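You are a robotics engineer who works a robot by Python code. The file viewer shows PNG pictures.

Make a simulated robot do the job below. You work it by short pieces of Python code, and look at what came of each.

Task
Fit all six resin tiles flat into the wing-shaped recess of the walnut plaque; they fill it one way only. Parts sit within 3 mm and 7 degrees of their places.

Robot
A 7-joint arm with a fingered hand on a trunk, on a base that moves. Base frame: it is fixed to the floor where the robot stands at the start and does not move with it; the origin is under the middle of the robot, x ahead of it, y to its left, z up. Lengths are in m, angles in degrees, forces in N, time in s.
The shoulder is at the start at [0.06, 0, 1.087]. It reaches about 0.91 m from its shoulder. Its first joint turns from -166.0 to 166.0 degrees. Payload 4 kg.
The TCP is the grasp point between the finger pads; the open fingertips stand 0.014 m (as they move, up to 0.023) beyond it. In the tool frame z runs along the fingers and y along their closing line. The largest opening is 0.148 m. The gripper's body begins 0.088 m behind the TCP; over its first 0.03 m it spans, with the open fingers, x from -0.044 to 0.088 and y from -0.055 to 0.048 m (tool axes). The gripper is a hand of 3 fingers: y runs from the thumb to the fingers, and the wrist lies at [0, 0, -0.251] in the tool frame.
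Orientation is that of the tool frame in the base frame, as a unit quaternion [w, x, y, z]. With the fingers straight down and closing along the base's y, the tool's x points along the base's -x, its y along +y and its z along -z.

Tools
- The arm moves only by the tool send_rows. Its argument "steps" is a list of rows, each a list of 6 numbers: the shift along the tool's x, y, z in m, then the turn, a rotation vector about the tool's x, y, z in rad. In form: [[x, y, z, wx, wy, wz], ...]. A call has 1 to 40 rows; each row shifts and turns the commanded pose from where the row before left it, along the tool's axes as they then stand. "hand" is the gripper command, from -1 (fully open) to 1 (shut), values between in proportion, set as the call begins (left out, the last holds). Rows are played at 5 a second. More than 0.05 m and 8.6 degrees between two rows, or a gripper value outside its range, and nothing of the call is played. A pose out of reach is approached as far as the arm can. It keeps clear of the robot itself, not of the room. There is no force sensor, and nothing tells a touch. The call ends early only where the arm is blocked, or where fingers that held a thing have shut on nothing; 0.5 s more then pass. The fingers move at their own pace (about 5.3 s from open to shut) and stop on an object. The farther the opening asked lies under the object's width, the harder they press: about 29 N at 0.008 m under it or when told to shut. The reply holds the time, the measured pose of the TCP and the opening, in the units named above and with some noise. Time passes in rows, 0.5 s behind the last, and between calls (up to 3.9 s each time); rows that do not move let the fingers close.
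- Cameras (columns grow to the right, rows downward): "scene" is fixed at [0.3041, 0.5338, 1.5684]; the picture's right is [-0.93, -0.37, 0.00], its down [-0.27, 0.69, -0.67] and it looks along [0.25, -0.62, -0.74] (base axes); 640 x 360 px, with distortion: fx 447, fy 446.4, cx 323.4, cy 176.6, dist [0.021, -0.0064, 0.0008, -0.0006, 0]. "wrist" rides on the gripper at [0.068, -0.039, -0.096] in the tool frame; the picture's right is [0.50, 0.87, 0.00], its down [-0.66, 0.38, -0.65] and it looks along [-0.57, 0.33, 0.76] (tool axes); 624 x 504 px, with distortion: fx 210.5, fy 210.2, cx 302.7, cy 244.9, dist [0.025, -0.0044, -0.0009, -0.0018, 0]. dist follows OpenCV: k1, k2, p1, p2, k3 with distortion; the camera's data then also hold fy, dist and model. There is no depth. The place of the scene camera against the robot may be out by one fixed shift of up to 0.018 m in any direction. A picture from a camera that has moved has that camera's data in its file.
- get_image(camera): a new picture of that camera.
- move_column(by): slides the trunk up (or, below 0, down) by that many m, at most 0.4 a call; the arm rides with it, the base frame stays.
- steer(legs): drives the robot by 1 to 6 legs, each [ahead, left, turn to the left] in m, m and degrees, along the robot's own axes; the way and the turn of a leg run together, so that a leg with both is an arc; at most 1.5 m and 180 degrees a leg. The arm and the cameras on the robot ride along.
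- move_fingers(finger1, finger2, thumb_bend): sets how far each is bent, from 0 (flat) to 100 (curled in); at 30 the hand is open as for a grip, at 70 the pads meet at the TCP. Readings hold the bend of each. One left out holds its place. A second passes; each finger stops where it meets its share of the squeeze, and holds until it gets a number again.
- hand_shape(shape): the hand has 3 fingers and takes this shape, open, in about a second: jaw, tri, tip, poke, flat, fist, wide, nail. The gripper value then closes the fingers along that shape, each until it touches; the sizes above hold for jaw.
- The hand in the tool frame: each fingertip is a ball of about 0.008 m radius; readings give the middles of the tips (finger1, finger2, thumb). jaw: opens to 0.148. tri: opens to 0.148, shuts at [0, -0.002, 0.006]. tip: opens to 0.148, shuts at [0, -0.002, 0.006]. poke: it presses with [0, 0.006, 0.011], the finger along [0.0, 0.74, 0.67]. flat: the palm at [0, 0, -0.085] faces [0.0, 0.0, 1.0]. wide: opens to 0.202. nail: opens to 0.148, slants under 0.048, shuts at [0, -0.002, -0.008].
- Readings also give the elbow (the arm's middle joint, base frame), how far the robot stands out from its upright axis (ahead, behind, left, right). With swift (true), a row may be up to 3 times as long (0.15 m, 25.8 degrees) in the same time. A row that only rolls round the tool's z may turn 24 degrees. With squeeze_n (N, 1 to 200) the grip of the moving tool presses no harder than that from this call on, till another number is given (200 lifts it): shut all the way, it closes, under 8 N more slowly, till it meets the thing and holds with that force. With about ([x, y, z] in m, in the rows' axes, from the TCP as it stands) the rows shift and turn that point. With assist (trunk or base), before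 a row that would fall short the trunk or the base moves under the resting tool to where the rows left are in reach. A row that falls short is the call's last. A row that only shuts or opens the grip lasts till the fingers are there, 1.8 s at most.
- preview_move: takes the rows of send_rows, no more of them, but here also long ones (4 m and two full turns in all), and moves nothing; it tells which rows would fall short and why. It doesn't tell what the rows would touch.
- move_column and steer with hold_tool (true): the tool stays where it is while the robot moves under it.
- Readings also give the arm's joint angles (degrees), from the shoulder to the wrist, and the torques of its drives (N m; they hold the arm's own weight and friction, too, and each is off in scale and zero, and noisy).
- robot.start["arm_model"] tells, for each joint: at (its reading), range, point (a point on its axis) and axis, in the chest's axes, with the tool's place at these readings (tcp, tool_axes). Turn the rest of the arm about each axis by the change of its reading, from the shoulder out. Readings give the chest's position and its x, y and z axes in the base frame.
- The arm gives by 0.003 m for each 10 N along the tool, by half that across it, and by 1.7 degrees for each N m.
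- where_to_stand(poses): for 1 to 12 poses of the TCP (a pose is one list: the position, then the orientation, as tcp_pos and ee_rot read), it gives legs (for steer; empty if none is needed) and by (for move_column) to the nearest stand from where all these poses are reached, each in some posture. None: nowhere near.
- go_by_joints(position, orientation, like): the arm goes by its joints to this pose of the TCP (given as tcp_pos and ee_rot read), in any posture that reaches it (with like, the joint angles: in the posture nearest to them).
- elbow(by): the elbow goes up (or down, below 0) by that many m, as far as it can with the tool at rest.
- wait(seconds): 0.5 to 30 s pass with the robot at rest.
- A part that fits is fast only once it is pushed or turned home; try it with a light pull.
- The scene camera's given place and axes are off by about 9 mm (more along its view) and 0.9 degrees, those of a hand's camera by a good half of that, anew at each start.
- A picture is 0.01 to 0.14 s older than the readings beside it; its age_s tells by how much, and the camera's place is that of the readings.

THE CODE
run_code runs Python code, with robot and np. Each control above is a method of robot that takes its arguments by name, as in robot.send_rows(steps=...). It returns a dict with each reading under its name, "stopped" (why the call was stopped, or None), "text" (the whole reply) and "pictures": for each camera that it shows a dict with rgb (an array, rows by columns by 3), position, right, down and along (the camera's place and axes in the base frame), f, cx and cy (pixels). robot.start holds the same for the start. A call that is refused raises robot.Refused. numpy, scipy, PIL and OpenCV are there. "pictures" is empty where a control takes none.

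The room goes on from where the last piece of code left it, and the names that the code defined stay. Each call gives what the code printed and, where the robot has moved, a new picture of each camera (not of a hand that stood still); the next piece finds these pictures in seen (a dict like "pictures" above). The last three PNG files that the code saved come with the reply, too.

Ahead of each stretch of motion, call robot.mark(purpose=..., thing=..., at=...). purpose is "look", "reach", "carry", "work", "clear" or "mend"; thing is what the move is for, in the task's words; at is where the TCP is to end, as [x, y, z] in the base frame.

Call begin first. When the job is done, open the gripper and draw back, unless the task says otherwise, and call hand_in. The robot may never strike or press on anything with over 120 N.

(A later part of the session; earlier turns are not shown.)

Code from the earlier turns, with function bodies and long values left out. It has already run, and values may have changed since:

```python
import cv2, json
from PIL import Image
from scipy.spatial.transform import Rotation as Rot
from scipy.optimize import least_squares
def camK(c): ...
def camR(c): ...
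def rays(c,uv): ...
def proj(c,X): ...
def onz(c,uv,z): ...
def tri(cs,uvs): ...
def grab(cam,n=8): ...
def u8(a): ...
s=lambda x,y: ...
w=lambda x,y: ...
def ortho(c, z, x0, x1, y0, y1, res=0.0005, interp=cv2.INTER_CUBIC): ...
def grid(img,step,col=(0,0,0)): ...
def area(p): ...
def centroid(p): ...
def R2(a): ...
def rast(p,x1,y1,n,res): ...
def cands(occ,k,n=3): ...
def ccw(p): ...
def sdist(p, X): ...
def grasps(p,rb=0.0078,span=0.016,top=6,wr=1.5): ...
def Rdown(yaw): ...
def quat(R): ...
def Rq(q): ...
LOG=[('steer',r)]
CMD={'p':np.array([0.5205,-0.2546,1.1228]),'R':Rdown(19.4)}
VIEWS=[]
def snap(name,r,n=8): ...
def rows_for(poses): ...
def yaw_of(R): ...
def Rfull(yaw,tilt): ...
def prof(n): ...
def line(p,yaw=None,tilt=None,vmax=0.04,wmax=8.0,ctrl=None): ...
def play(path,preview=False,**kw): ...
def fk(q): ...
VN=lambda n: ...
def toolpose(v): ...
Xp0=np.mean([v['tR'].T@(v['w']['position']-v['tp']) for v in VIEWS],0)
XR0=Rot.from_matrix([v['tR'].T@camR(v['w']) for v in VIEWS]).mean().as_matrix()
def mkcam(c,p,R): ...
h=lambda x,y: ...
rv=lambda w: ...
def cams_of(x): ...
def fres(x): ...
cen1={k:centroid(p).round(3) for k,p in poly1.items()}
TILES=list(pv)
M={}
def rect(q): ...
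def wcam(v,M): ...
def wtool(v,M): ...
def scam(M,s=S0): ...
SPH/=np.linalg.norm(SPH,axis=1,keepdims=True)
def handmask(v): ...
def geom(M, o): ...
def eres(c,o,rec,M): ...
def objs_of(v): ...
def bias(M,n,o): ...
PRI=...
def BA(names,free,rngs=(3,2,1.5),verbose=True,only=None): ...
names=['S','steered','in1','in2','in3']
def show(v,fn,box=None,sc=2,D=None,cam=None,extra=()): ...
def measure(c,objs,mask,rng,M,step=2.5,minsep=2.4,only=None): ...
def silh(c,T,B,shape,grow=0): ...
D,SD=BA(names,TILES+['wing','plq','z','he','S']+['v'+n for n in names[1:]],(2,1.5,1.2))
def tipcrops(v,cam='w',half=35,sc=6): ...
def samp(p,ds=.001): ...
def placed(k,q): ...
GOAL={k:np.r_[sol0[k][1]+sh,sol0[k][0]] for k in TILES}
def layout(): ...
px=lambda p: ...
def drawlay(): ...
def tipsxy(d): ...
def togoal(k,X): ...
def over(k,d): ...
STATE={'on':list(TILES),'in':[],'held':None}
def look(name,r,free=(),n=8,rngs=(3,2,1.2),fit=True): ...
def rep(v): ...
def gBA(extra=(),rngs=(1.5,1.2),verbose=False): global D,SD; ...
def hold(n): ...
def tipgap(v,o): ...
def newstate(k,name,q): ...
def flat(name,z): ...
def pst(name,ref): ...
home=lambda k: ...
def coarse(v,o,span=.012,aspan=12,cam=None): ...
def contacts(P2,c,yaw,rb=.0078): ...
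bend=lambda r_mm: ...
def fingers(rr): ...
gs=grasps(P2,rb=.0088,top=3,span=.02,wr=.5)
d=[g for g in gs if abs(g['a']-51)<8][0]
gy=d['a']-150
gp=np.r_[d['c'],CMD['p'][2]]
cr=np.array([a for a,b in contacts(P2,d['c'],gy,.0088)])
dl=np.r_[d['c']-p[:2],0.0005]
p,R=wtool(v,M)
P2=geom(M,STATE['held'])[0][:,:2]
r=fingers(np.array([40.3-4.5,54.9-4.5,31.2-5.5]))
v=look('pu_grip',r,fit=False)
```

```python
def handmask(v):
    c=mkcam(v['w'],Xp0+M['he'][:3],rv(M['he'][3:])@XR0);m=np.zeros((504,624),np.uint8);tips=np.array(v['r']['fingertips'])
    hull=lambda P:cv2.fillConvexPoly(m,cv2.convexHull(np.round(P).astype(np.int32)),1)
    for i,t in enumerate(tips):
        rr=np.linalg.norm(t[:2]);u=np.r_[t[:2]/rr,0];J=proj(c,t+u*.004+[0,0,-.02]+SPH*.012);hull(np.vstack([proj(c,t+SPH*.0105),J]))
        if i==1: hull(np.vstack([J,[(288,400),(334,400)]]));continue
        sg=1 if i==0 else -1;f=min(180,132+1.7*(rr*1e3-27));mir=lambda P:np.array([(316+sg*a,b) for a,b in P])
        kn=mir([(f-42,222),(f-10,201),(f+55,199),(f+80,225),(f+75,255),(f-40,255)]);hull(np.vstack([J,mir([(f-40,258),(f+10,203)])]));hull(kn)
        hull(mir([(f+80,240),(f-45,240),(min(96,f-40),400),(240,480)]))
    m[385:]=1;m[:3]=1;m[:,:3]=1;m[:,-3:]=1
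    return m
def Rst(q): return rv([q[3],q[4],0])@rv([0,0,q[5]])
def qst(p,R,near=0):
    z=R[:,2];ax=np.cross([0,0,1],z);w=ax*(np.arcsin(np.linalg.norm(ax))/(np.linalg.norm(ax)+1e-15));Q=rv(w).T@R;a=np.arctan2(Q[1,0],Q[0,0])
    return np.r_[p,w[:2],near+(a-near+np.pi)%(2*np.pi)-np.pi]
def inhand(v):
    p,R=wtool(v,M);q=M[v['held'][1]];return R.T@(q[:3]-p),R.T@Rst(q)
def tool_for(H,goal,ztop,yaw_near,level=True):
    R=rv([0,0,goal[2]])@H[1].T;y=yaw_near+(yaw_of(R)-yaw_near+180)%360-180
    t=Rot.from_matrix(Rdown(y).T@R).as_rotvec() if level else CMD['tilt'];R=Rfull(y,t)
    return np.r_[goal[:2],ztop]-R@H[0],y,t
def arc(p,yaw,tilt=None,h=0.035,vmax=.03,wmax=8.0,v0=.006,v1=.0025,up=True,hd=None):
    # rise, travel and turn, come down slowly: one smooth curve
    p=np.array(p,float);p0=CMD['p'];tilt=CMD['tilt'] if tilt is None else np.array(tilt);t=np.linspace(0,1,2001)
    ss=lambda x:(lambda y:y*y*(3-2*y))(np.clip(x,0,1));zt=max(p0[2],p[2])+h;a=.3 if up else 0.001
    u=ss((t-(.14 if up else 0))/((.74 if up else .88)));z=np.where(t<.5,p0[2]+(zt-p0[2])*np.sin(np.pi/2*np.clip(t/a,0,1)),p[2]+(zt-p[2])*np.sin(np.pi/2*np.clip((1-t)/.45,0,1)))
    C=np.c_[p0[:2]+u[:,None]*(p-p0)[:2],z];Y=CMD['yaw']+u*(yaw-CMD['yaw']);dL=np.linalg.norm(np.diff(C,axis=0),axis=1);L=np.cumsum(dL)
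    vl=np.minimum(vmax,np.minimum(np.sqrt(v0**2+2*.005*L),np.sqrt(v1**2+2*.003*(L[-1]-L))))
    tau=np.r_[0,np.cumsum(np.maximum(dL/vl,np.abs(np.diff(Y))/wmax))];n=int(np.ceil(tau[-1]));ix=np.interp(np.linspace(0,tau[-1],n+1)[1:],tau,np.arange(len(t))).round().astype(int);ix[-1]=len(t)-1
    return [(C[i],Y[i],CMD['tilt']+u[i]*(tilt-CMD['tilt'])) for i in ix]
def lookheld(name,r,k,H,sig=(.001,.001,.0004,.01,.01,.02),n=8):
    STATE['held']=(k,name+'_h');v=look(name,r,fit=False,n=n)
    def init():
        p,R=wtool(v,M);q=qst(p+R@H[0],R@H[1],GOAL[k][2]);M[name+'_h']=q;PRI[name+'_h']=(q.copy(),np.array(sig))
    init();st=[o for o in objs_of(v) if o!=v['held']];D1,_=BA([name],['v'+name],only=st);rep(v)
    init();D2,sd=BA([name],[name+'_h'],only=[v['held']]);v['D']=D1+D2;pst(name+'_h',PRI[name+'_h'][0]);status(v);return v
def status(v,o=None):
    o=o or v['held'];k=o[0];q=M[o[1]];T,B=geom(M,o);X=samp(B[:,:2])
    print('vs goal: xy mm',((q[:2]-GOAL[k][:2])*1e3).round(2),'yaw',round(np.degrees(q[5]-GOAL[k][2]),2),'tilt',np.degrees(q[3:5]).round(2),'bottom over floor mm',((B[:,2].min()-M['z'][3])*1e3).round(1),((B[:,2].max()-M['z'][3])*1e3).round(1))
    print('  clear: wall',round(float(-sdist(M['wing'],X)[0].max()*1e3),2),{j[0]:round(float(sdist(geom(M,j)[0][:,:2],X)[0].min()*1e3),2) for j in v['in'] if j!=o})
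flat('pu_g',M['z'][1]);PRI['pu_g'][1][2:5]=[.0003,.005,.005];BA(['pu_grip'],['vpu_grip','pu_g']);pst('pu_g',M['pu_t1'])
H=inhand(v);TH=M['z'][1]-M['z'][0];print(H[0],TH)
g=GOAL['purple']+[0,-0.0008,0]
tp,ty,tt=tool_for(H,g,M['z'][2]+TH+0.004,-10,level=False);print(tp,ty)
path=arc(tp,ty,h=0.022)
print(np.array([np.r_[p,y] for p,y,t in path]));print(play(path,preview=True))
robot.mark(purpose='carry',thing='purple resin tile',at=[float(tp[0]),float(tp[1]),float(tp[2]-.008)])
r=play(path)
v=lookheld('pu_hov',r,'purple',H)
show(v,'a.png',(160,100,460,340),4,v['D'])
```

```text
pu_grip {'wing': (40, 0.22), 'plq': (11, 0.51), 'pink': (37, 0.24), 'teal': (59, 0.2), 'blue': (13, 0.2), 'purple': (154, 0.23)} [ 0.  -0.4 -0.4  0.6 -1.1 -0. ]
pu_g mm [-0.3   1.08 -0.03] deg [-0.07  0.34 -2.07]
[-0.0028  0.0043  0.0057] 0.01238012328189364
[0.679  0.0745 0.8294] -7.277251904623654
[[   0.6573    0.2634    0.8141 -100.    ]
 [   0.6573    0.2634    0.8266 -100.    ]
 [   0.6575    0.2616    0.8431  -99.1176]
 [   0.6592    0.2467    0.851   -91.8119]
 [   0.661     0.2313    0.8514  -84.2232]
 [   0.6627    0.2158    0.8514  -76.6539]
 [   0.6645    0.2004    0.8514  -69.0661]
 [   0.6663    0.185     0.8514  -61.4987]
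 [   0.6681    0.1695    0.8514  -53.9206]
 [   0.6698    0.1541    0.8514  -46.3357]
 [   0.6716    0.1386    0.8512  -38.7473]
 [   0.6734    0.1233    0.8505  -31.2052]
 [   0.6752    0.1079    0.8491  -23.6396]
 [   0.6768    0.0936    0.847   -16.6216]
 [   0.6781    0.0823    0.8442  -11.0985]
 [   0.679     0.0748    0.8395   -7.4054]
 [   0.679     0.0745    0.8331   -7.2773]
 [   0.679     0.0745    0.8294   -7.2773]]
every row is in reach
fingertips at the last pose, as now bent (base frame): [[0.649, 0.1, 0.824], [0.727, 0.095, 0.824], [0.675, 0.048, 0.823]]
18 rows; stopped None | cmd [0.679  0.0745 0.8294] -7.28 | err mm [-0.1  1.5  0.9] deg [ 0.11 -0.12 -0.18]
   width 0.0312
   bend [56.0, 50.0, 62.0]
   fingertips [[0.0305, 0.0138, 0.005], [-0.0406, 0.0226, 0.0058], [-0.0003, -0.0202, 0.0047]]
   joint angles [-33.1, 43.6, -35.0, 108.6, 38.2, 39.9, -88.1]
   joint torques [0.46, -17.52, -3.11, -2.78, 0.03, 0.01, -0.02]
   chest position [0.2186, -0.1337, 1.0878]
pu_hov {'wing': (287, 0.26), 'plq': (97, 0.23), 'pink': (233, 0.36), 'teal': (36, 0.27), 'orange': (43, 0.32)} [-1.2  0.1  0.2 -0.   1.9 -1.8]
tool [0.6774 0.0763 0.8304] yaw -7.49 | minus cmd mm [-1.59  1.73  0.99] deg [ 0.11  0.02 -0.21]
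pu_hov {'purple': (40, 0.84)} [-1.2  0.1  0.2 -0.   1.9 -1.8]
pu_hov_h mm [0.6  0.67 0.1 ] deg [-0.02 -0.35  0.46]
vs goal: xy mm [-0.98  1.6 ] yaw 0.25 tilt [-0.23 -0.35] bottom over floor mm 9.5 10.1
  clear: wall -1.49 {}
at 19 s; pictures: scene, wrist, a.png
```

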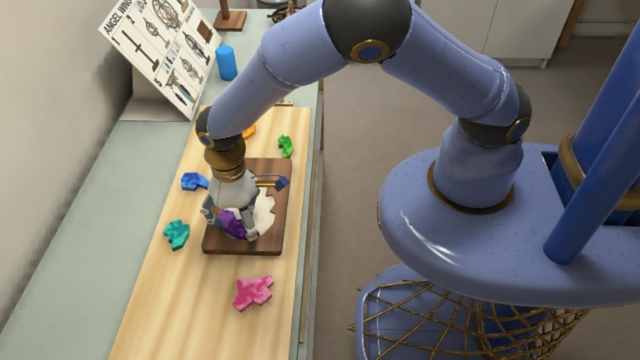

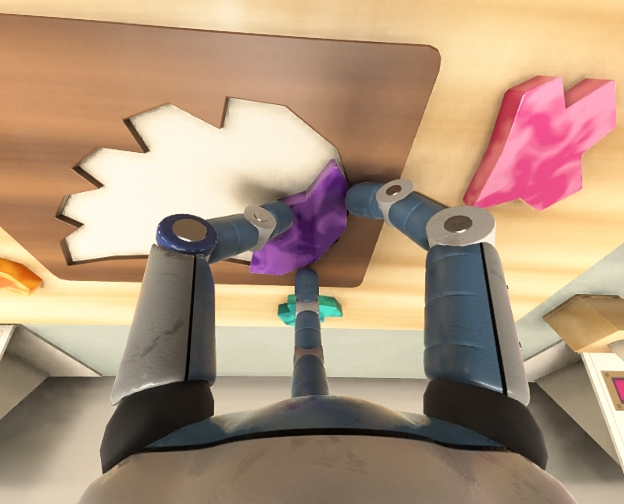

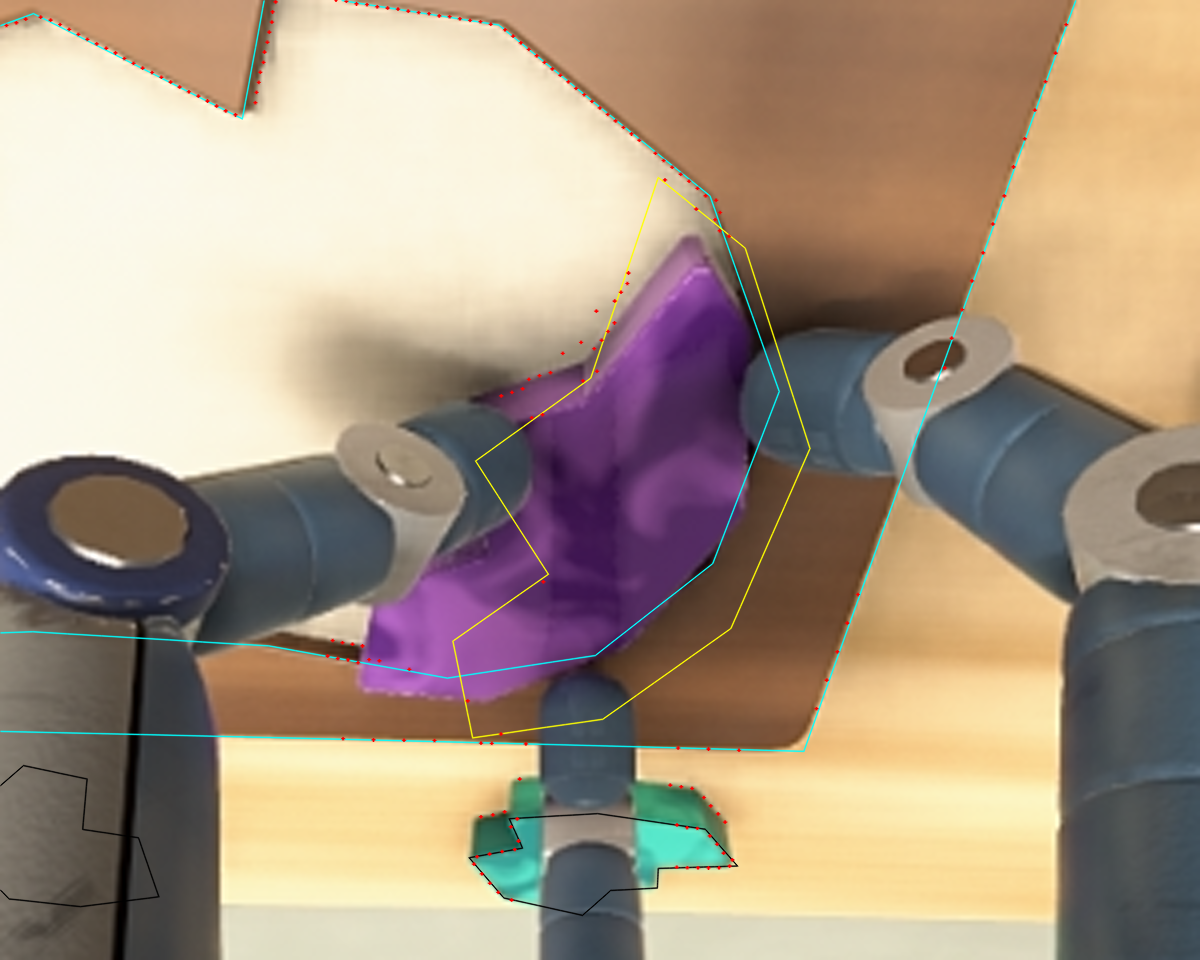

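```python
c=wcam(v,M);T,B=geom(M,v['held']);print((proj(c,T)-[160,100])*4)
f4=lambda x,y:((x+.5)/4-.5+160,(y+.5)/4-.5+100)
old=[(660,178),(590,378),(452,641),(472,738),(603,718),(731,628),(810,448)];new=[(705,255),(583,398),(378,605),(358,689),(478,701),(640,630),(748,505)]
idx=[np.linalg.norm(proj(c,T)-f4(*o),axis=1).argmin() for o in old]
def f(q):
    M['pu_hov_h'][:]=q;return (proj(c,geom(M,v['held'])[0][idx])-np.array([f4(*a) for a in new])).ravel()
sl=least_squares(f,M['pu_hov_h'].copy(),x_scale=[.001]*3+[.02]*3);f(sl.x);print(sl.fun)
PRI['pu_hov_h']=(sl.x.copy(),np.array([.005]*3+[.1]*3))
BA(['pu_hov'],['vpu_hov','pu_hov_h']);rep(v);status(v);tipgap(v,v['held'])
show(v,'a.png',(220,130,400,300),6)
show(v,'b.png',(185,180,285,260),10,cam=scam(M,grab('scene',6)))
w2=grab('wrist',8);Image.fromarray(u8(w2['rgb'][130:300,220:400])).resize((1080,1020),Image.BICUBIC).save('c.png')
```

```text
[[588.7202 376.157 ]
 [473.6027 458.9967]
 [546.3675 572.2353]
 [450.8534 639.0826]
 [470.6271 735.8133]
 [600.7807 717.2506]
 [728.9263 626.4711]
 [808.0493 446.5208]
 [743.2206 246.0704]
 [656.3075 175.5351]]
[-0.0105 -0.6251  0.9968  0.8285 -1.3199 -0.6983  0.2494  0.9005  2.8125 -1.5119 -2.5034  1.6553 -0.2205 -0.4259]
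pu_hov {'wing': (298, 0.28), 'plq': (99, 0.19), 'pink': (233, 0.36), 'teal': (36, 0.27), 'orange': (43, 0.3), 'purple': (102, 0.31)} [-1.3  0.1  0.2 -0.1  1.9 -1.8]
tool [0.6774 0.0763 0.8304] yaw -7.49 | minus cmd mm [-1.6   1.76  0.99] deg [ 0.1   0.02 -0.21]
vs goal: xy mm [ 9.72 -5.15] yaw -18.73 tilt [-1.41  1.1 ] bottom over floor mm 1.4 3.3
  clear: wall 1.0 {}
tip radii [33.5 46.5 20.2] tip centre to edge mm [ 6.   7.4 -2.1] above top [7.8 8.2 7.6]
at 19 s; pictures: a.png, b.png, c.png
```

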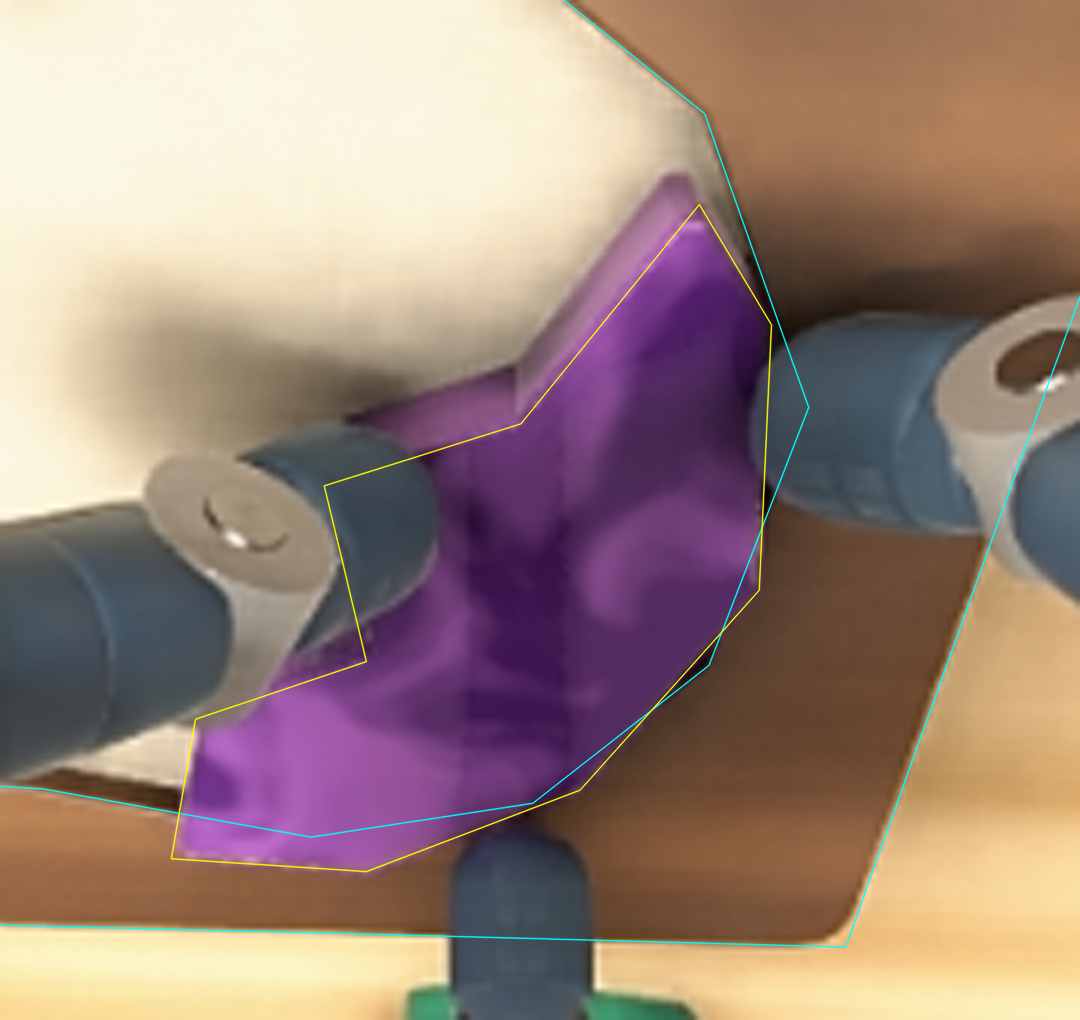

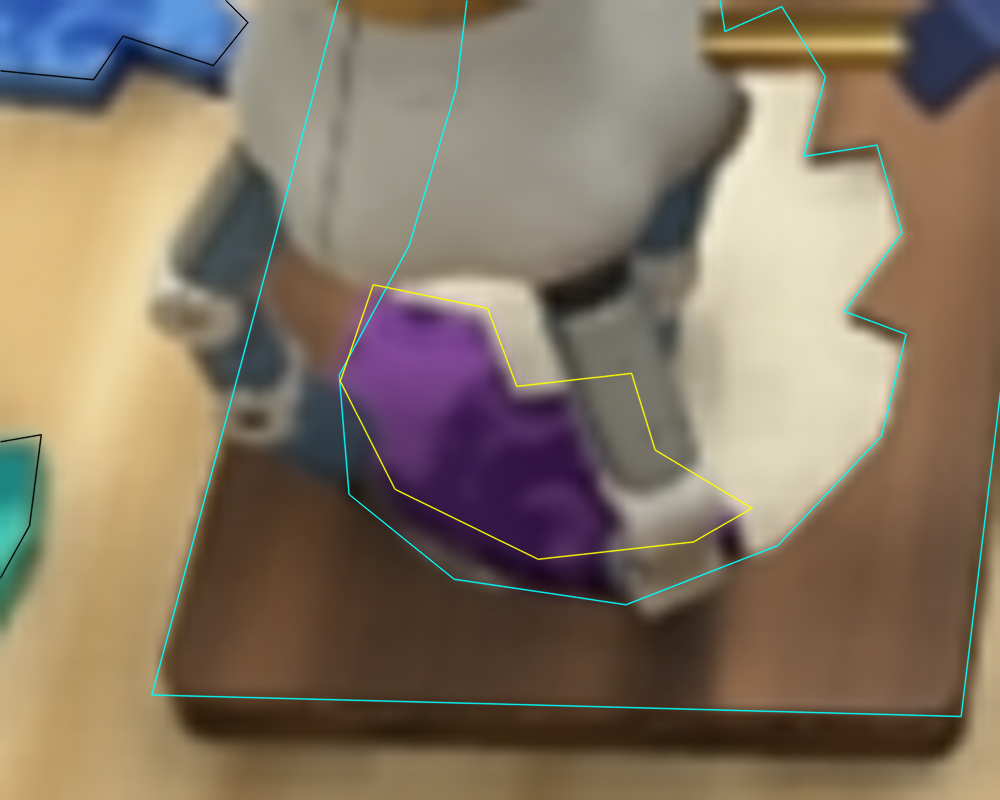

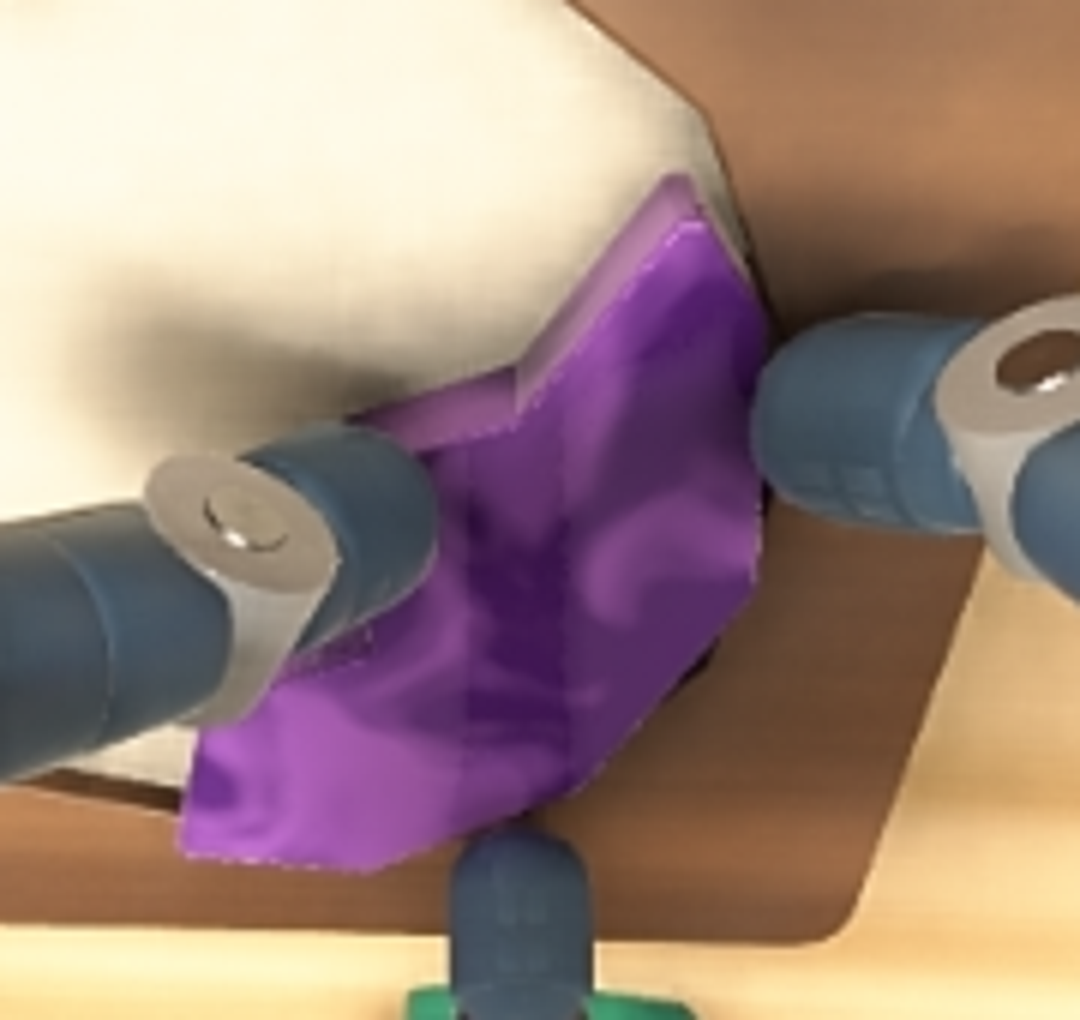

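```python
print([ (l[1]['fingertips'],l[1]['bend']) for l in LOG[-3:]])
M['bev']=np.array([.0006,.0002,.0004,.0002]);PRI['bev']=(M['bev'].copy(),np.array([.0005,.0004,.0005,.0001]))
def eres(c,o,rec,M):
    G=np.array(geom(M,o));i,j,l=rec[:,:3].astype(int).T;e=G[l,j]-G[l,i];X=G[l,i]+rec[:,3:4]*e
    if o[0] in TILES:
        b,a1,a2,a3=M['bev'];n=np.c_[e[:,1],-e[:,0],0*e[:,0]];n/=np.linalg.norm(n,axis=1,keepdims=True);fc=rec[:,9]>0
        d=c['position']-X;al=np.arctan2(np.abs((d*n).sum(1)),d[:,2])
        ins=np.where(fc,np.where(l==1,a3*np.sin(2*al),a1),b*(1-np.cos(al)));low=np.where(fc,np.where(l==1,0,a2),b*(1-np.sin(al)))
        X=X-n*ins[:,None];X[:,2]-=low
    return ((proj(c,X)-rec[:,4:6])*rec[:,6:8]).sum(1)
_geom=geom
def geom(M,o):
    k,st=o
    if st.startswith('F_') or st.startswith('B_'):
        q=M[st];z=M['z'];z0=z[3] if st[0]=='F' else z[0];p=(M[k]-cen1[k])@R2(q[2]).T+q[:2]
        return np.c_[p,np.full(len(p),z0+z[1]-z[0])],np.c_[p,np.full(len(p),z0)]
    return _geom(M,o)
def flatstate(k,name,q): M[name]=np.array(q,float);PRI[name]=(M[name].copy(),np.array([.005,.005,.1]));return (k,name)
def status(v,o=None):
    o=o or v['held'];k=o[0];q=M[o[1]];T,B=geom(M,o);X=samp(B[:,:2])
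    print(k,'vs goal: xy mm',((q[:2]-GOAL[k][:2])*1e3).round(2),'yaw',round((np.degrees(q[-1]-GOAL[k][2])+180)%360-180,2),'tilt',np.degrees(q[3:5]).round(2),'bottom over floor mm',((B[:,2].min()-M['z'][3])*1e3).round(1),((B[:,2].max()-M['z'][3])*1e3).round(1),
      '| clear: wall',round(float(-sdist(M['wing'],X)[0].max()*1e3),2),{j[0]:round(float(sdist(geom(M,j)[0][:,:2],X)[0].min()*1e3),2) for j in v['in'] if j!=o})
o=flatstate('purple','F_pu0',M['pu_hov_h'][[0,1,5]]+[.001,0,0]);v['held']=None;v['in']=[o];STATE['held']=None;STATE['in']=[o]
BA(['pu_hov'],['vpu_hov','F_pu0'])
o2=flatstate('purple','B_pu',M['pu_t1'][[0,1,5]]);VN('pu_touch')['held']=o2;VN('pu_pre')['held']=o2
names+=['pu_touch','pu_pre','pu_hov'];PRI['bias']=(np.zeros(6),np.full(6,.0002))
EX=['F_pu0','B_pu','bev','bias']
gBA(EX,(2,1.5,1.2),True);print(M['bev']*1e3,SD['bev']*1e3,M['bias']*1e3);layout();status(v,o);tipgap(v,o)
show(v,'a.png',(220,130,400,300),6,D)
show(v,'b.png',(185,180,285,260),10,cam=scam(M,v['s']))
show(v,'c.png',None,2,D)
```

```text
[([[0.0403, 0.0225, 0.0055], [-0.0515, 0.0302, 0.0059], [0.0005, -0.0404, 0.0062]], [49.0, 42.0, 53.0]), ([[0.0336, 0.0206, 0.006], [-0.0459, 0.0263, 0.0057], [-0.0001, -0.0273, 0.0068]], [53.0, 46.0, 61.0]), ([[0.0305, 0.0138, 0.005], [-0.0406, 0.0226, 0.0058], [-0.0003, -0.0202, 0.0047]], [56.0, 50.0, 62.0])]
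pu_hov {'wing': (301, 0.29), 'plq': (99, 0.26), 'pink': (232, 0.54), 'teal': (36, 0.27), 'orange': (44, 0.47), 'purple': (93, 0.62)} [-1.2  0.2  0.1 -1.4  2.4 -2.2]
S {'wing': (70, 0.09), 'plq': (28, 0.14), 'purple': (49, 0.27), 'pink': (50, 0.26), 'teal': (35, 0.21), 'blue': (31, 0.12), 'orange': (36, 0.26), 'green': (10, 0.25)} 
steered {'wing': (54, 0.11), 'plq': (27, 0.11), 'purple': (16, 0.2), 'pink': (24, 0.2), 'teal': (13, 0.13), 'blue': (14, 0.17), 'orange': (29, 0.17), 'green': (35, 0.31)} [-0.1 -0.1  0.3  0.8 -0.  -0.2]
in1 {'wing': (244, 0.14), 'plq': (74, 0.1), 'purple': (24, 0.23), 'teal': (23, 0.13), 'blue': (53, 0.14), 'orange': (122, 0.18), 'green': (93, 0.16)} [-0.1  0.3  0.3  0.9 -0.2 -1.8]
in2 {'wing': (284, 0.12), 'plq': (76, 0.12), 'purple': (59, 0.31), 'teal': (87, 0.17), 'blue': (64, 0.1), 'green': (60, 0.18)} [ 0.5 -0.3  0.2 -1.3 -1.7  0.6]
in3 {'wing': (43, 0.15), 'plq': (24, 0.09), 'purple': (143, 0.24), 'pink': (133, 0.37), 'teal': (12, 0.22), 'blue': (35, 0.1), 'orange': (10, 0.32)} [-0.   0.1  0.2 -1.2 -0.4  0.4]
pu_down {'wing': (52, 0.22), 'plq': (13, 0.14), 'purple': (170, 0.24), 'pink': (88, 0.16), 'teal': (62, 0.19), 'blue': (13, 0.11)} [-0.1 -0.2 -0.5  1.2  0.6  0.9]
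pu_touch {'wing': (47, 0.19), 'plq': (12, 0.17), 'pink': (54, 0.12), 'teal': (62, 0.21), 'blue': (13, 0.11), 'purple': (182, 0.28)} [-0.1 -0.3 -0.4  1.3  0.5  0.7]
pu_pre {'wing': (46, 0.18), 'plq': (14, 0.52), 'pink': (52, 0.12), 'teal': (58, 0.17), 'blue': (13, 0.2), 'purple': (170, 0.24)} [-0.1 -0.2 -0.3  0.1  0.1  0.6]
pu_hov {'wing': (294, 0.13), 'plq': (99, 0.11), 'pink': (228, 0.13), 'teal': (38, 0.16), 'orange': (43, 0.17), 'purple': (97, 0.4)} [-0.8 -0.1  0.2  0.2  1.4 -1.1]
z [788.   800.77 807.47 802.9 ] [1.4 1.4 1.4 1.4]
he [-1.64 -1.8  -0.27  2.75  2.06  3.76] [0.37 0.38 1.42 0.56 0.54 1.16]
plq [700.19   1.04 344.45  79.89 130.11] [0.25 0.26 1.12 0.12 0.19]
[0.6 0.2 0.4 0.2] [0.5 0.4 0.5 0.1] [ 0.1657  0.0143 -0.0589  0.11   -0.031  -0.0564]
gaps wall/tile [0.4318 1.1232] rms 0.25886783176311173
purple [0.683  0.0787] 89.67
pink [0.717  0.0343] 70.54
teal [ 0.6787 -0.0026] 220.15
blue [0.6565 0.0367] 160.13
orange [ 0.7486 -0.0365] 70.14
green [ 0.7123 -0.0439] 201.52
purple vs goal: xy mm [10.45 -4.36] yaw -18.94 tilt [] bottom over floor mm 0.0 0.0 | clear: wall -0.34 {}
tip radii [33.5 46.5 20.2] tip centre to edge mm [ 5.5  5.8 -0.8] above top [ 9.7  8.9 10. ]
at 19 s; pictures: a.png, b.png, c.png
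```

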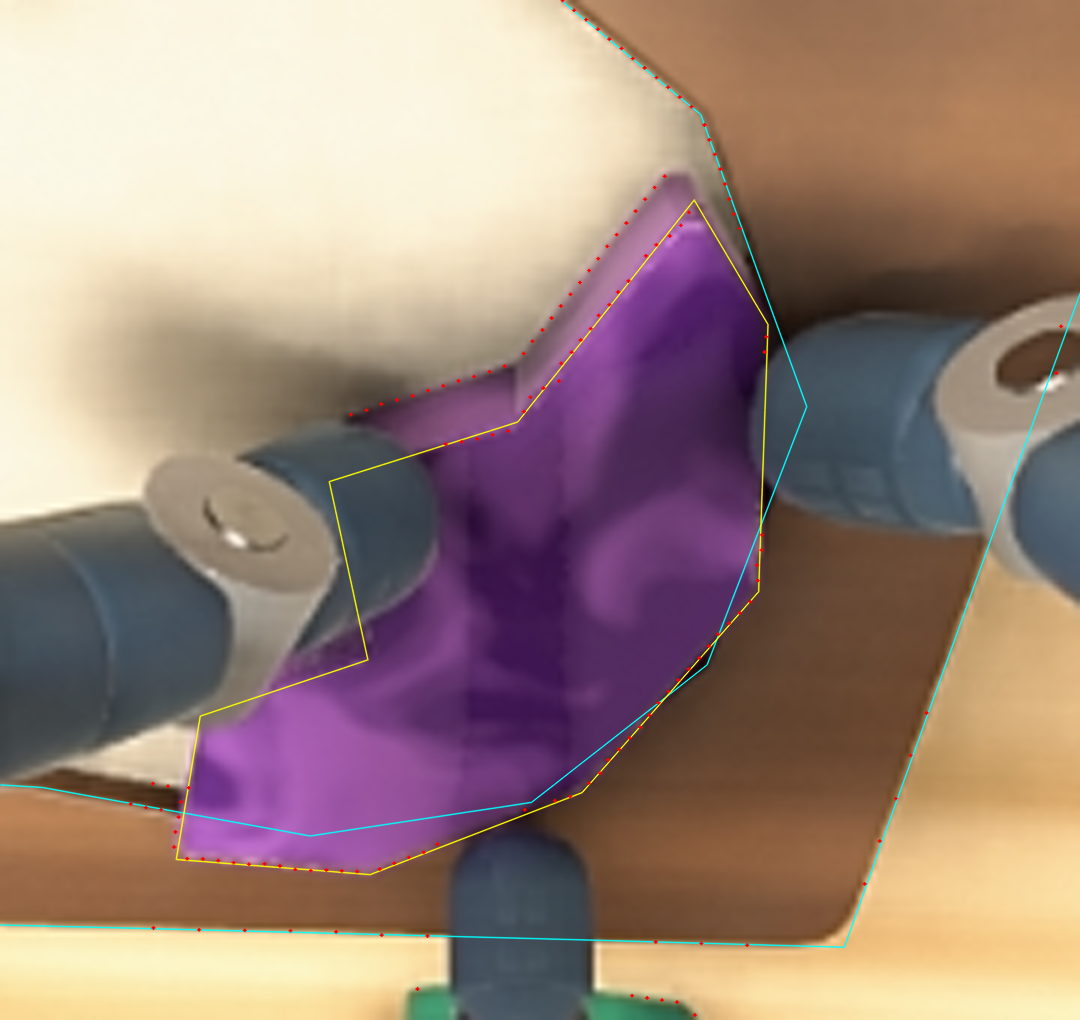

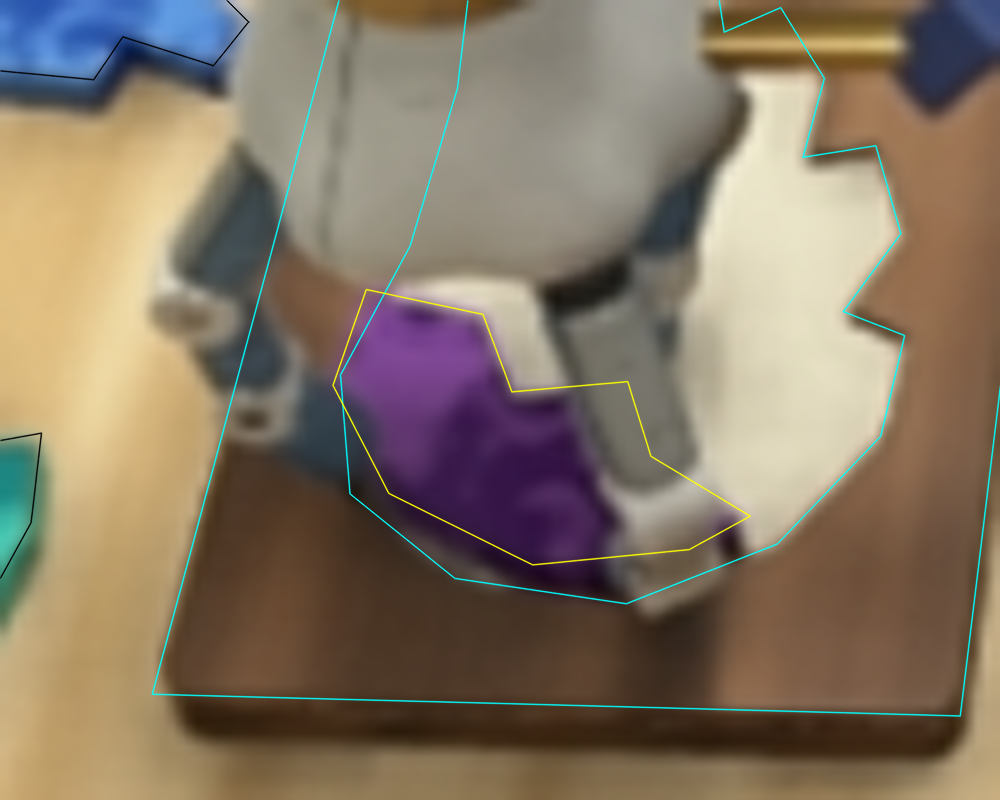

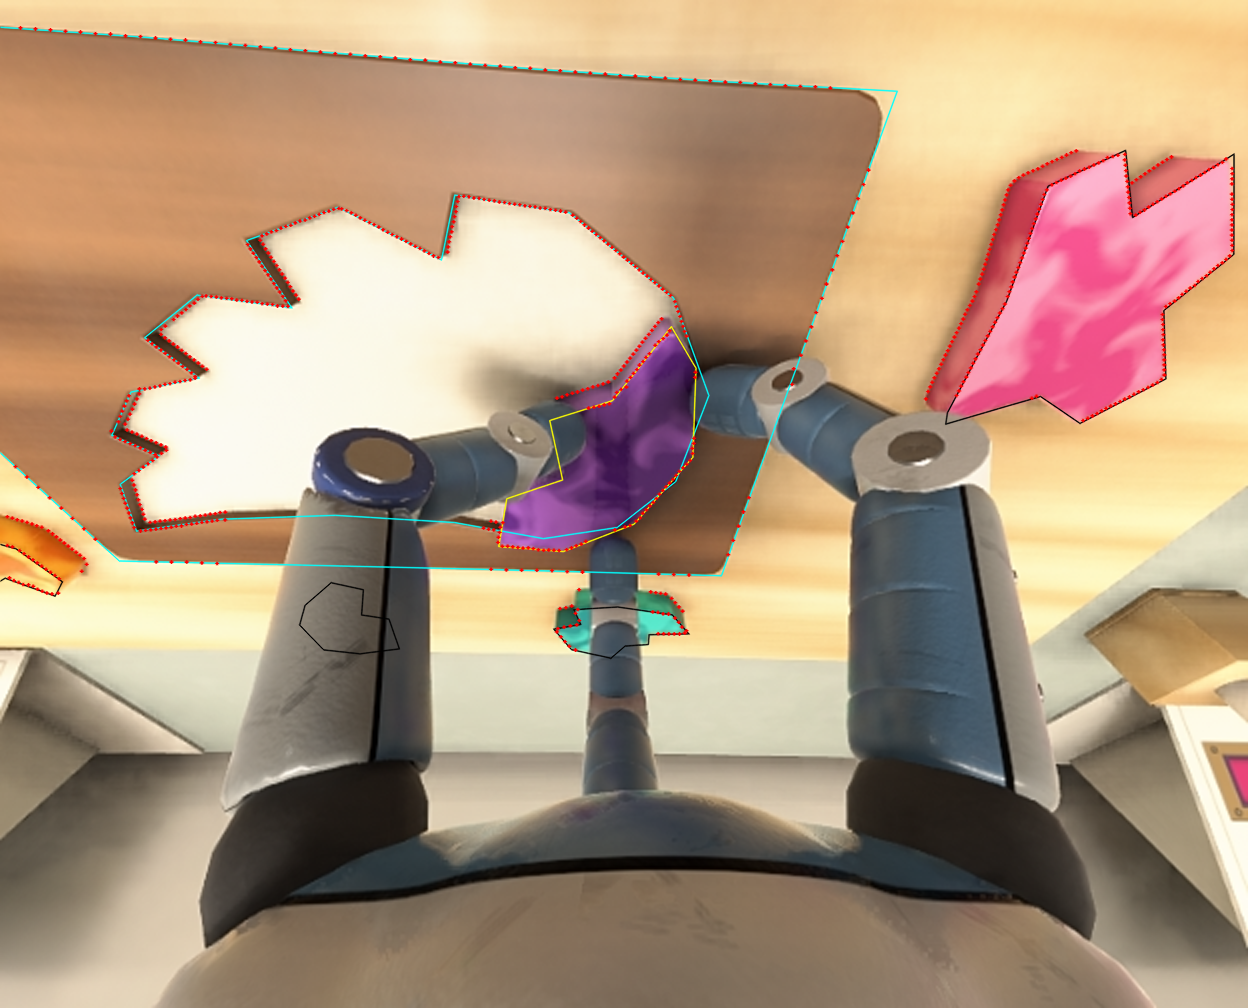

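```python
def BA(names,free,rngs=(3,2,1.5),verbose=True,only=None):
    start={k:M[k].copy() for k in free}
    getc=lambda n,M:scam(M) if n=='S' else wcam(VN(n),M)
    for rng in rngs:
        D=[]
        for n in names:
            if n=='S':ob,mk=objs_of(VIEWS[0]),np.zeros((360,640),np.uint8)
            else:ob,mk=objs_of(VN(n)),handmask(VN(n))
            D+=[(n,o,rec) for o,rec in measure(getc(n,M),ob,mk,rng,M,only=only)]
        def blk(d,c=None):
            n,o,rec=d;return (eres(c or getc(n,M),o,rec,M)+bias(M,n,o))*rec[:,8]/.4*np.where((rec[:,9]>0)&(rec[:,2]==0)&(o[0] in TILES),.5,1)
        def dep(k,d):
            n,o,_=d
            return k in('z','bias','bev') or (k=='he' and n!='S') or (k=='S' and n=='S') or k=='v'+n or k in o
        ofs=np.r_[0,np.cumsum([len(d[2]) for d in D])]
        for it in range(3):
            r0=np.concatenate([blk(d) for d in D]);J=[];pr=[];pw=[]
            for k in free:
                fl=M[k].reshape(-1);idx=[a for a,d in enumerate(D) if dep(k,d)]
                mu,sd=PRI.get(k,(np.zeros(6),np.array([.0005]*3+[.0012]*3)) if k[0]=='v' else (start[k].ravel(),np.full(fl.size,.003)))
                pr+=list((fl-mu)/sd);pw+=list(1/sd);cc={}
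                for a in range(fl.size):
                    fl[a]+=1e-6;col=np.zeros(len(r0))
                    if k in('he','S') or k[0]=='v':cc={}
                    for b in idx:
                        n=D[b][0]
                        if n not in cc:cc[n]=getc(n,M)
                        col[ofs[b]:ofs[b+1]]=(blk(D[b],cc[n])-r0[ofs[b]:ofs[b+1]])/1e-6
                    fl[a]-=1e-6;J.append(col)
            J=np.array(J).T;pr=np.array(pr);pw=np.array(pw);dx=np.zeros(len(pw))
            for _ in range(6):
                wt=1/(1+((r0+J@dx)/(rng*.7))**2);Hs=J.T@(J*wt[:,None])+np.diag(pw**2);dx=-np.linalg.solve(Hs,J.T@(wt*r0)+pw*pr)
            a=0
            for k in free: M[k].reshape(-1)[:]+=dx[a:a+M[k].size];a+=M[k].size
            if np.abs(dx).max()<3e-4:break
    sd=np.sqrt(np.diag(np.linalg.inv(Hs)));a=0;SD={}
    for k in free:SD[k]=sd[a:a+M[k].size];a+=M[k].size
    if verbose:
        for n in names: print(n,{d[1][0]:(len(d[2]),round(float(1.48*np.median(np.abs(blk(d)*.4/d[2][:,8]))),2)) for d in D if d[0]==n},'' if n=='S' else (M['v'+n]*1e3).round(1))
    return D,SD
gBA(EX,(1.5,1.2),True);print(M['bev']*1e3,SD['bev']*1e3,M['bias']*1e3);layout();status(v,o)
def pushsim(k,q0,tips,muf=.8,muw=.4,rb=.008,obst=()):
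    # tips: (n,m,2) fingertip paths; penalty contacts with Coulomb friction; returns pose and worst overlap
    c0=centroid(M[k]);L=M[k]-c0;off=c0-cen1[k];x=np.r_[q0[:2]+R2(q0[2])@off,q0[2]];rho=.028;mem={};worst=[];prev=tips[0];dx=np.zeros(3)
    for tp in tips:
        dt=tp-prev;prev=tp
        for it in range(6):
            P=L@R2(x[2]).T+x[:2];C=[]
            d,q=sdist(P,tp)
            for i in np.where(d<rb)[0]:C.append((('f',i),q[i],(q[i]-tp[i])/d[i],(rb-d[i])*.3,muf,dt[i]*(it==0)))
            for w,(Wp,sg) in enumerate([(M['wing'],1)]+[(b,-1) for b in obst]):
                d,q=sdist(Wp,P);d=d*sg
                for i in np.where(d>0)[0]:C.append((('w',w,i),P[i],(q[i]-P[i])/d[i],d[i],muw,0))
                d,q=sdist(P,Wp)
                for i in np.where(d<0)[0]:C.append((('x',w,i),Wp[i],(q[i]-Wp[i])/d[i],-d[i],muw,0))
            F=np.zeros(3);nm_={}
            for key,pt,n,pen,mu,mv in C:
                a=pt-x[:2];t=np.array([-n[1],n[0]]);ft=np.clip(mem.get(key,0)-.3*t@(dx[:2]+dx[2]*np.array([-a[1],a[0]])-mv),-mu*pen,mu*pen);nm_[key]=ft
                f=pen*n+ft*t;F+=[f[0],f[1],(a[0]*f[1]-a[1]*f[0])/rho]
            mem=nm_;nf=np.linalg.norm(F);dx=.3*F*max(0,1-1e-5/(nf+1e-15))/[1,1,rho];x=x+dx
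        worst.append(max([c[3]/.3 for c in C if c[0][0]=='f']+[0]))
    return np.r_[x[:2]-R2(x[2])@off,x[2]],np.array(worst)
def tips_at(c,yaw,rr): b=np.radians(yaw+np.array([150,30,-90]));return np.asarray(c)[:2]+np.reshape(rr,(-1,1))*np.c_[np.cos(b),np.sin(b)]
Pg=placed('purple',GOAL['purple']);print(px(Pg))
def edgept(P,i,t,rb=.008): e=P[(i+1)%len(P)]-P[i];return P[i]+t*e+rb*np.array([e[1],-e[0]])/np.linalg.norm(e)
q0=M['F_pu0'];back=lambda X:(X-GOAL['purple'][:2])@R2(q0[2]-GOAL['purple'][2]).T+q0[:2]
for (ia,ta,ib,tb) in [(1,.5,3,.4),(1,.72,3,.4),(0,.5,3,.4),(9,.6,3,.4)]:
    A,Bb=edgept(Pg,ia,ta),edgept(Pg,ib,tb);e=Bb-A;rr=np.linalg.norm(e)/3**.5;y1=np.degrees(np.arctan2(e[1],e[0]));c1=A-tips_at([0,0],y1,rr)[0]
    y0=y1+np.degrees(q0[2]-GOAL['purple'][2]);c0=back(c1);print((ia,ta),'r',rr,'from',c0,y0,'to',c1,y1)
    for muf in(.4,1):
      for err in([0,0],[.0015,0],[-.0015,0]):
        W=[(c0+[0,-.004],y0),(c0,y0),(c1,y1),(c1+[0,.0015],y1)];tp=np.vstack([[tips_at(a[0]+u*(b[0]-a[0])+err,a[1]+u*(b[1]-a[1]),rr) for u in np.linspace(0,1,n)] for a,b,n in zip(W,W[1:],(20,120,20))])
        q,w_=pushsim('purple',q0,tp,muf);print('  ',muf,err,((q-GOAL['purple'])*[1e3,1e3,57.3]).round(1),(w_[[80,120,139,-1]]*1e3).round(1))
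```

```text
S {'wing': (70, 0.09), 'plq': (28, 0.11), 'purple': (49, 0.16), 'pink': (50, 0.2), 'teal': (35, 0.13), 'blue': (31, 0.13), 'orange': (36, 0.18), 'green': (10, 0.22)} 
steered {'wing': (55, 0.12), 'plq': (27, 0.11), 'purple': (16, 0.16), 'pink': (25, 0.12), 'teal': (12, 0.09), 'blue': (14, 0.11), 'orange': (29, 0.13), 'green': (34, 0.24)} [-0.  -0.   0.3  0.7 -0.2 -0.3]
in1 {'wing': (245, 0.14), 'plq': (74, 0.1), 'purple': (24, 0.2), 'teal': (23, 0.11), 'blue': (53, 0.11), 'orange': (121, 0.12), 'green': (93, 0.16)} [-0.1  0.3  0.3  0.8 -0.1 -1.8]
in2 {'wing': (286, 0.13), 'plq': (76, 0.12), 'purple': (59, 0.24), 'teal': (88, 0.12), 'blue': (64, 0.09), 'green': (60, 0.14)} [ 0.4 -0.3  0.2 -1.4 -1.6  0.5]
in3 {'wing': (43, 0.14), 'plq': (24, 0.08), 'purple': (143, 0.17), 'pink': (132, 0.3), 'teal': (12, 0.22), 'blue': (36, 0.08), 'orange': (10, 0.22)} [-0.   0.   0.1 -1.3 -0.4  0.5]
pu_down {'wing': (53, 0.19), 'plq': (14, 0.19), 'purple': (168, 0.19), 'pink': (89, 0.11), 'teal': (61, 0.12), 'blue': (13, 0.09)} [-0.  -0.1 -0.5  1.2  0.5  0.9]
pu_touch {'wing': (48, 0.19), 'plq': (12, 0.18), 'pink': (56, 0.11), 'teal': (61, 0.18), 'blue': (13, 0.07), 'purple': (179, 0.19)} [-0.  -0.2 -0.4  1.3  0.4  0.6]
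pu_pre {'wing': (46, 0.17), 'plq': (14, 0.52), 'pink': (52, 0.1), 'teal': (60, 0.14), 'blue': (13, 0.18), 'purple': (170, 0.19)} [-0.1 -0.1 -0.3  0.2  0.1  0.5]
pu_hov {'wing': (293, 0.14), 'plq': (99, 0.12), 'pink': (222, 0.1), 'teal': (37, 0.11), 'orange': (39, 0.14), 'purple': (93, 0.24)} [-0.6 -0.2  0.3  0.3  1.4 -1. ]
z [788.15 800.92 807.59 803.02] [1.4 1.4 1.4 1.4]
he [-1.68 -1.39 -0.28  2.79  2.03  4.27] [0.37 0.39 1.42 0.59 0.56 1.16]
plq [700.38   1.3  343.99  79.85 130.03] [0.25 0.26 1.12 0.12 0.19]
[0.7288 0.2041 0.3461 0.2725] [0.3037 0.0792 0.1965 0.084 ] [ 0.1614  0.0126 -0.0579  0.108  -0.0407 -0.0988]
gaps wall/tile [0.4055 1.0104] rms 0.2586965270284741
purple [0.6833 0.0786] 89.69
pink [0.7173 0.0342] 70.56
teal [ 0.6789 -0.0022] 220.1
blue [0.6569 0.0371] 160.22
orange [ 0.7489 -0.0365] 70.13
green [ 0.7125 -0.0432] 201.61
purple vs goal: xy mm [10.38 -4.38] yaw -19.02 tilt [] bottom over floor mm 0.0 0.0 | clear: wall -0.42 {}
[[310 762]
 [359 674]
 [273 593]
 [321 493]
 [263 374]
 [157 446]
 [105 596]
 [140 772]
 [255 878]
 [323 893]]
(1, 0.5) r 0.02038994424779947 from [0.7061 0.0366] -15.8997038435314 to [0.7073 0.0471] 3.118385217603327
   0.4 [0, 0] [-0.4  0.4  0.5] [1.6 0.4 0.2 0.6]
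   0.4 [0.0015, 0] [-0.1  0.3  0.5] [0.3 0.2 0.2 0.2]
   0.4 [-0.0015, 0] [-0.7  0.4  0.5] [2.9 1.2 1.  1.6]
   1 [0, 0] [-0.1  0.4  0.1] [1.8 0.7 0.3 0.8]
   1 [0.0015, 0] [0.1 0.3 0.3] [0.5 0.2 0.3 0.4]
   1 [-0.0015, 0] [-0.2  0.4 -0.3] [3.  1.4 1.2 1.8]
(1, 0.72) r 0.018323766110732703 from [0.7078 0.0392] -22.44820816678269 to [0.708 0.05 ] -3.4301191056479614
   0.4 [0, 0] [-0.4  0.4  0.6] [1.4 0.3 0.2 0.5]
   0.4 [0.0015, 0] [ 0.3  0.4 -0. ] [1.1 0.4 0.2 0.8]
   0.4 [-0.0015, 0] [-0.7  0.4  0.7] [2.3 1.1 0.9 1.5]
   1 [0, 0] [-0.2  0.4  0.2] [1.6 0.6 0.3 0.7]
   1 [0.0015, 0] [ 0.6  0.2 -0.1] [1.1 0.4 0.4 0.8]
   1 [-0.0015, 0] [-0.2  0.4 -0.2] [2.5 1.4 1.2 1.7]
(0, 0.5) r 0.03602292941299665 from [0.6916 0.0307] -12.442028620950659 to [0.6955 0.0368] 6.57606044018407
   0.4 [0, 0] [-0.   0.4 -0.1] [1.3 0.5 0.2 0.9]
   0.4 [0.0015, 0] [ 0.7  0.4 -0.7] [2.1 0.9 0.4 1.3]
   0.4 [-0.0015, 0] [-0.2  0.5  0.5] [0.7 0.2 0.3 1.2]
   1 [0, 0] [ 0.5  0.3 -0. ] [1.3 0.7 0.8 1.3]
   1 [0.0015, 0] [ 1.   0.2 -0.7] [2.2 0.9 0.7 1.3]
   1 [-0.0015, 0] [-0.2  0.3  0.3] [0.8 0.4 0.6 1. ]
(9, 0.6) r 0.04427857188588913 from [0.683  0.0308] -15.87797642266924 to [0.6873 0.034 ] 3.1401126384654874
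   0.4 [0, 0] [ 0.2  0.5 -0. ] [1.4 0.7 0.2 1. ]
   0.4 [0.0015, 0] [ 0.4  0.4 -0.3] [1.4 0.5 0.2 0.8]
   0.4 [-0.0015, 0] [0.  0.6 0.2] [1.6 0.9 0.4 1.4]
   1 [0, 0] [ 0.3  0.5 -0.1] [1.5 0.7 0.4 1.1]
   1 [0.0015, 0] [ 0.6  0.3 -0.5] [1.4 0.7 0.3 0.9]
   1 [-0.0015, 0] [ 0.   0.4 -0.5] [1.6 0.9 0.5 1.5]
at 19 s; pictures: none, as the robot has not moved
```

```python
hv=lambda r_mm:float(1-2*(2*(r_mm-8))/148)
tp=np.array([0.7075,0.0305,0.8195])
path=arc(tp,-16,h=0.004,vmax=.007,v0=.004);print(np.array([np.r_[p,y] for p,y,t in path]))
robot.mark(purpose='mend',thing='purple resin tile',at=[0.7073,0.048,0.8195])
r=play(path,hand=hv(20.4))
STATE['in']=[flatstate('purple','F_pu1',M['F_pu0'])]
v=look('pu_p0',r,['F_pu1']);status(v,v['in'][0]);tipgap(v,v['in'][0])
show(v,'a.png',None,2)
```

```text
[[  0.6806   0.0721   0.8332  -7.7586]
 [  0.6843   0.0663   0.8334  -8.9005]
 [  0.688    0.0606   0.8334 -10.0372]
 [  0.6918   0.0548   0.8334 -11.1797]
 [  0.6955   0.0491   0.8334 -12.3169]
 [  0.6992   0.0434   0.833  -13.4534]
 [  0.7029   0.0377   0.8318 -14.5769]
 [  0.7062   0.0325   0.829  -15.6096]
 [  0.7075   0.0305   0.8234 -16.    ]
 [  0.7075   0.0305   0.8195 -16.    ]]
10 rows; stopped None | cmd [0.7075 0.0305 0.8195] -16.0 | err mm [1.  0.  5.9] deg [ 0.29 -0.39  0.02]
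   width 0.0251
   bend [65.0, 70.0, 64.0]
   fingertips [[0.016, 0.0092, 0.0045], [-0.0093, 0.0077, 0.0011], [0.0001, -0.0205, 0.0067]]
   joint angles [-25.9, 45.6, -35.3, 106.2, 39.7, 40.8, -87.0]
   joint torques [0.33, -9.84, -0.55, -0.18, -0.12, 0.13, -0.02]
   chest position [0.2188, -0.1336, 1.088]
pu_p0 {'wing': (221, 0.21), 'plq': (86, 0.14), 'pink': (52, 0.18), 'teal': (54, 0.15), 'blue': (32, 0.16), 'orange': (118, 0.17), 'purple': (43, 0.57)} [-1.  -0.2  0.8  1.1  0.4 -0.1]
tool [0.7077 0.0304 0.8259] yaw -16.02 | minus cmd mm [ 0.21 -0.13  6.44] deg [ 0.42 -0.27 -0.02]
purple vs goal: xy mm [ 7.85 -4.14] yaw -16.45 tilt [] bottom over floor mm 0.0 0.0 | clear: wall 0.08 {}
tip radii [18.5 12.1 20.5] tip centre to edge mm [16.5 15.  40.3] above top [5.7 9.1 3.3]
at 21 s; pictures: scene, wrist, a.png
```

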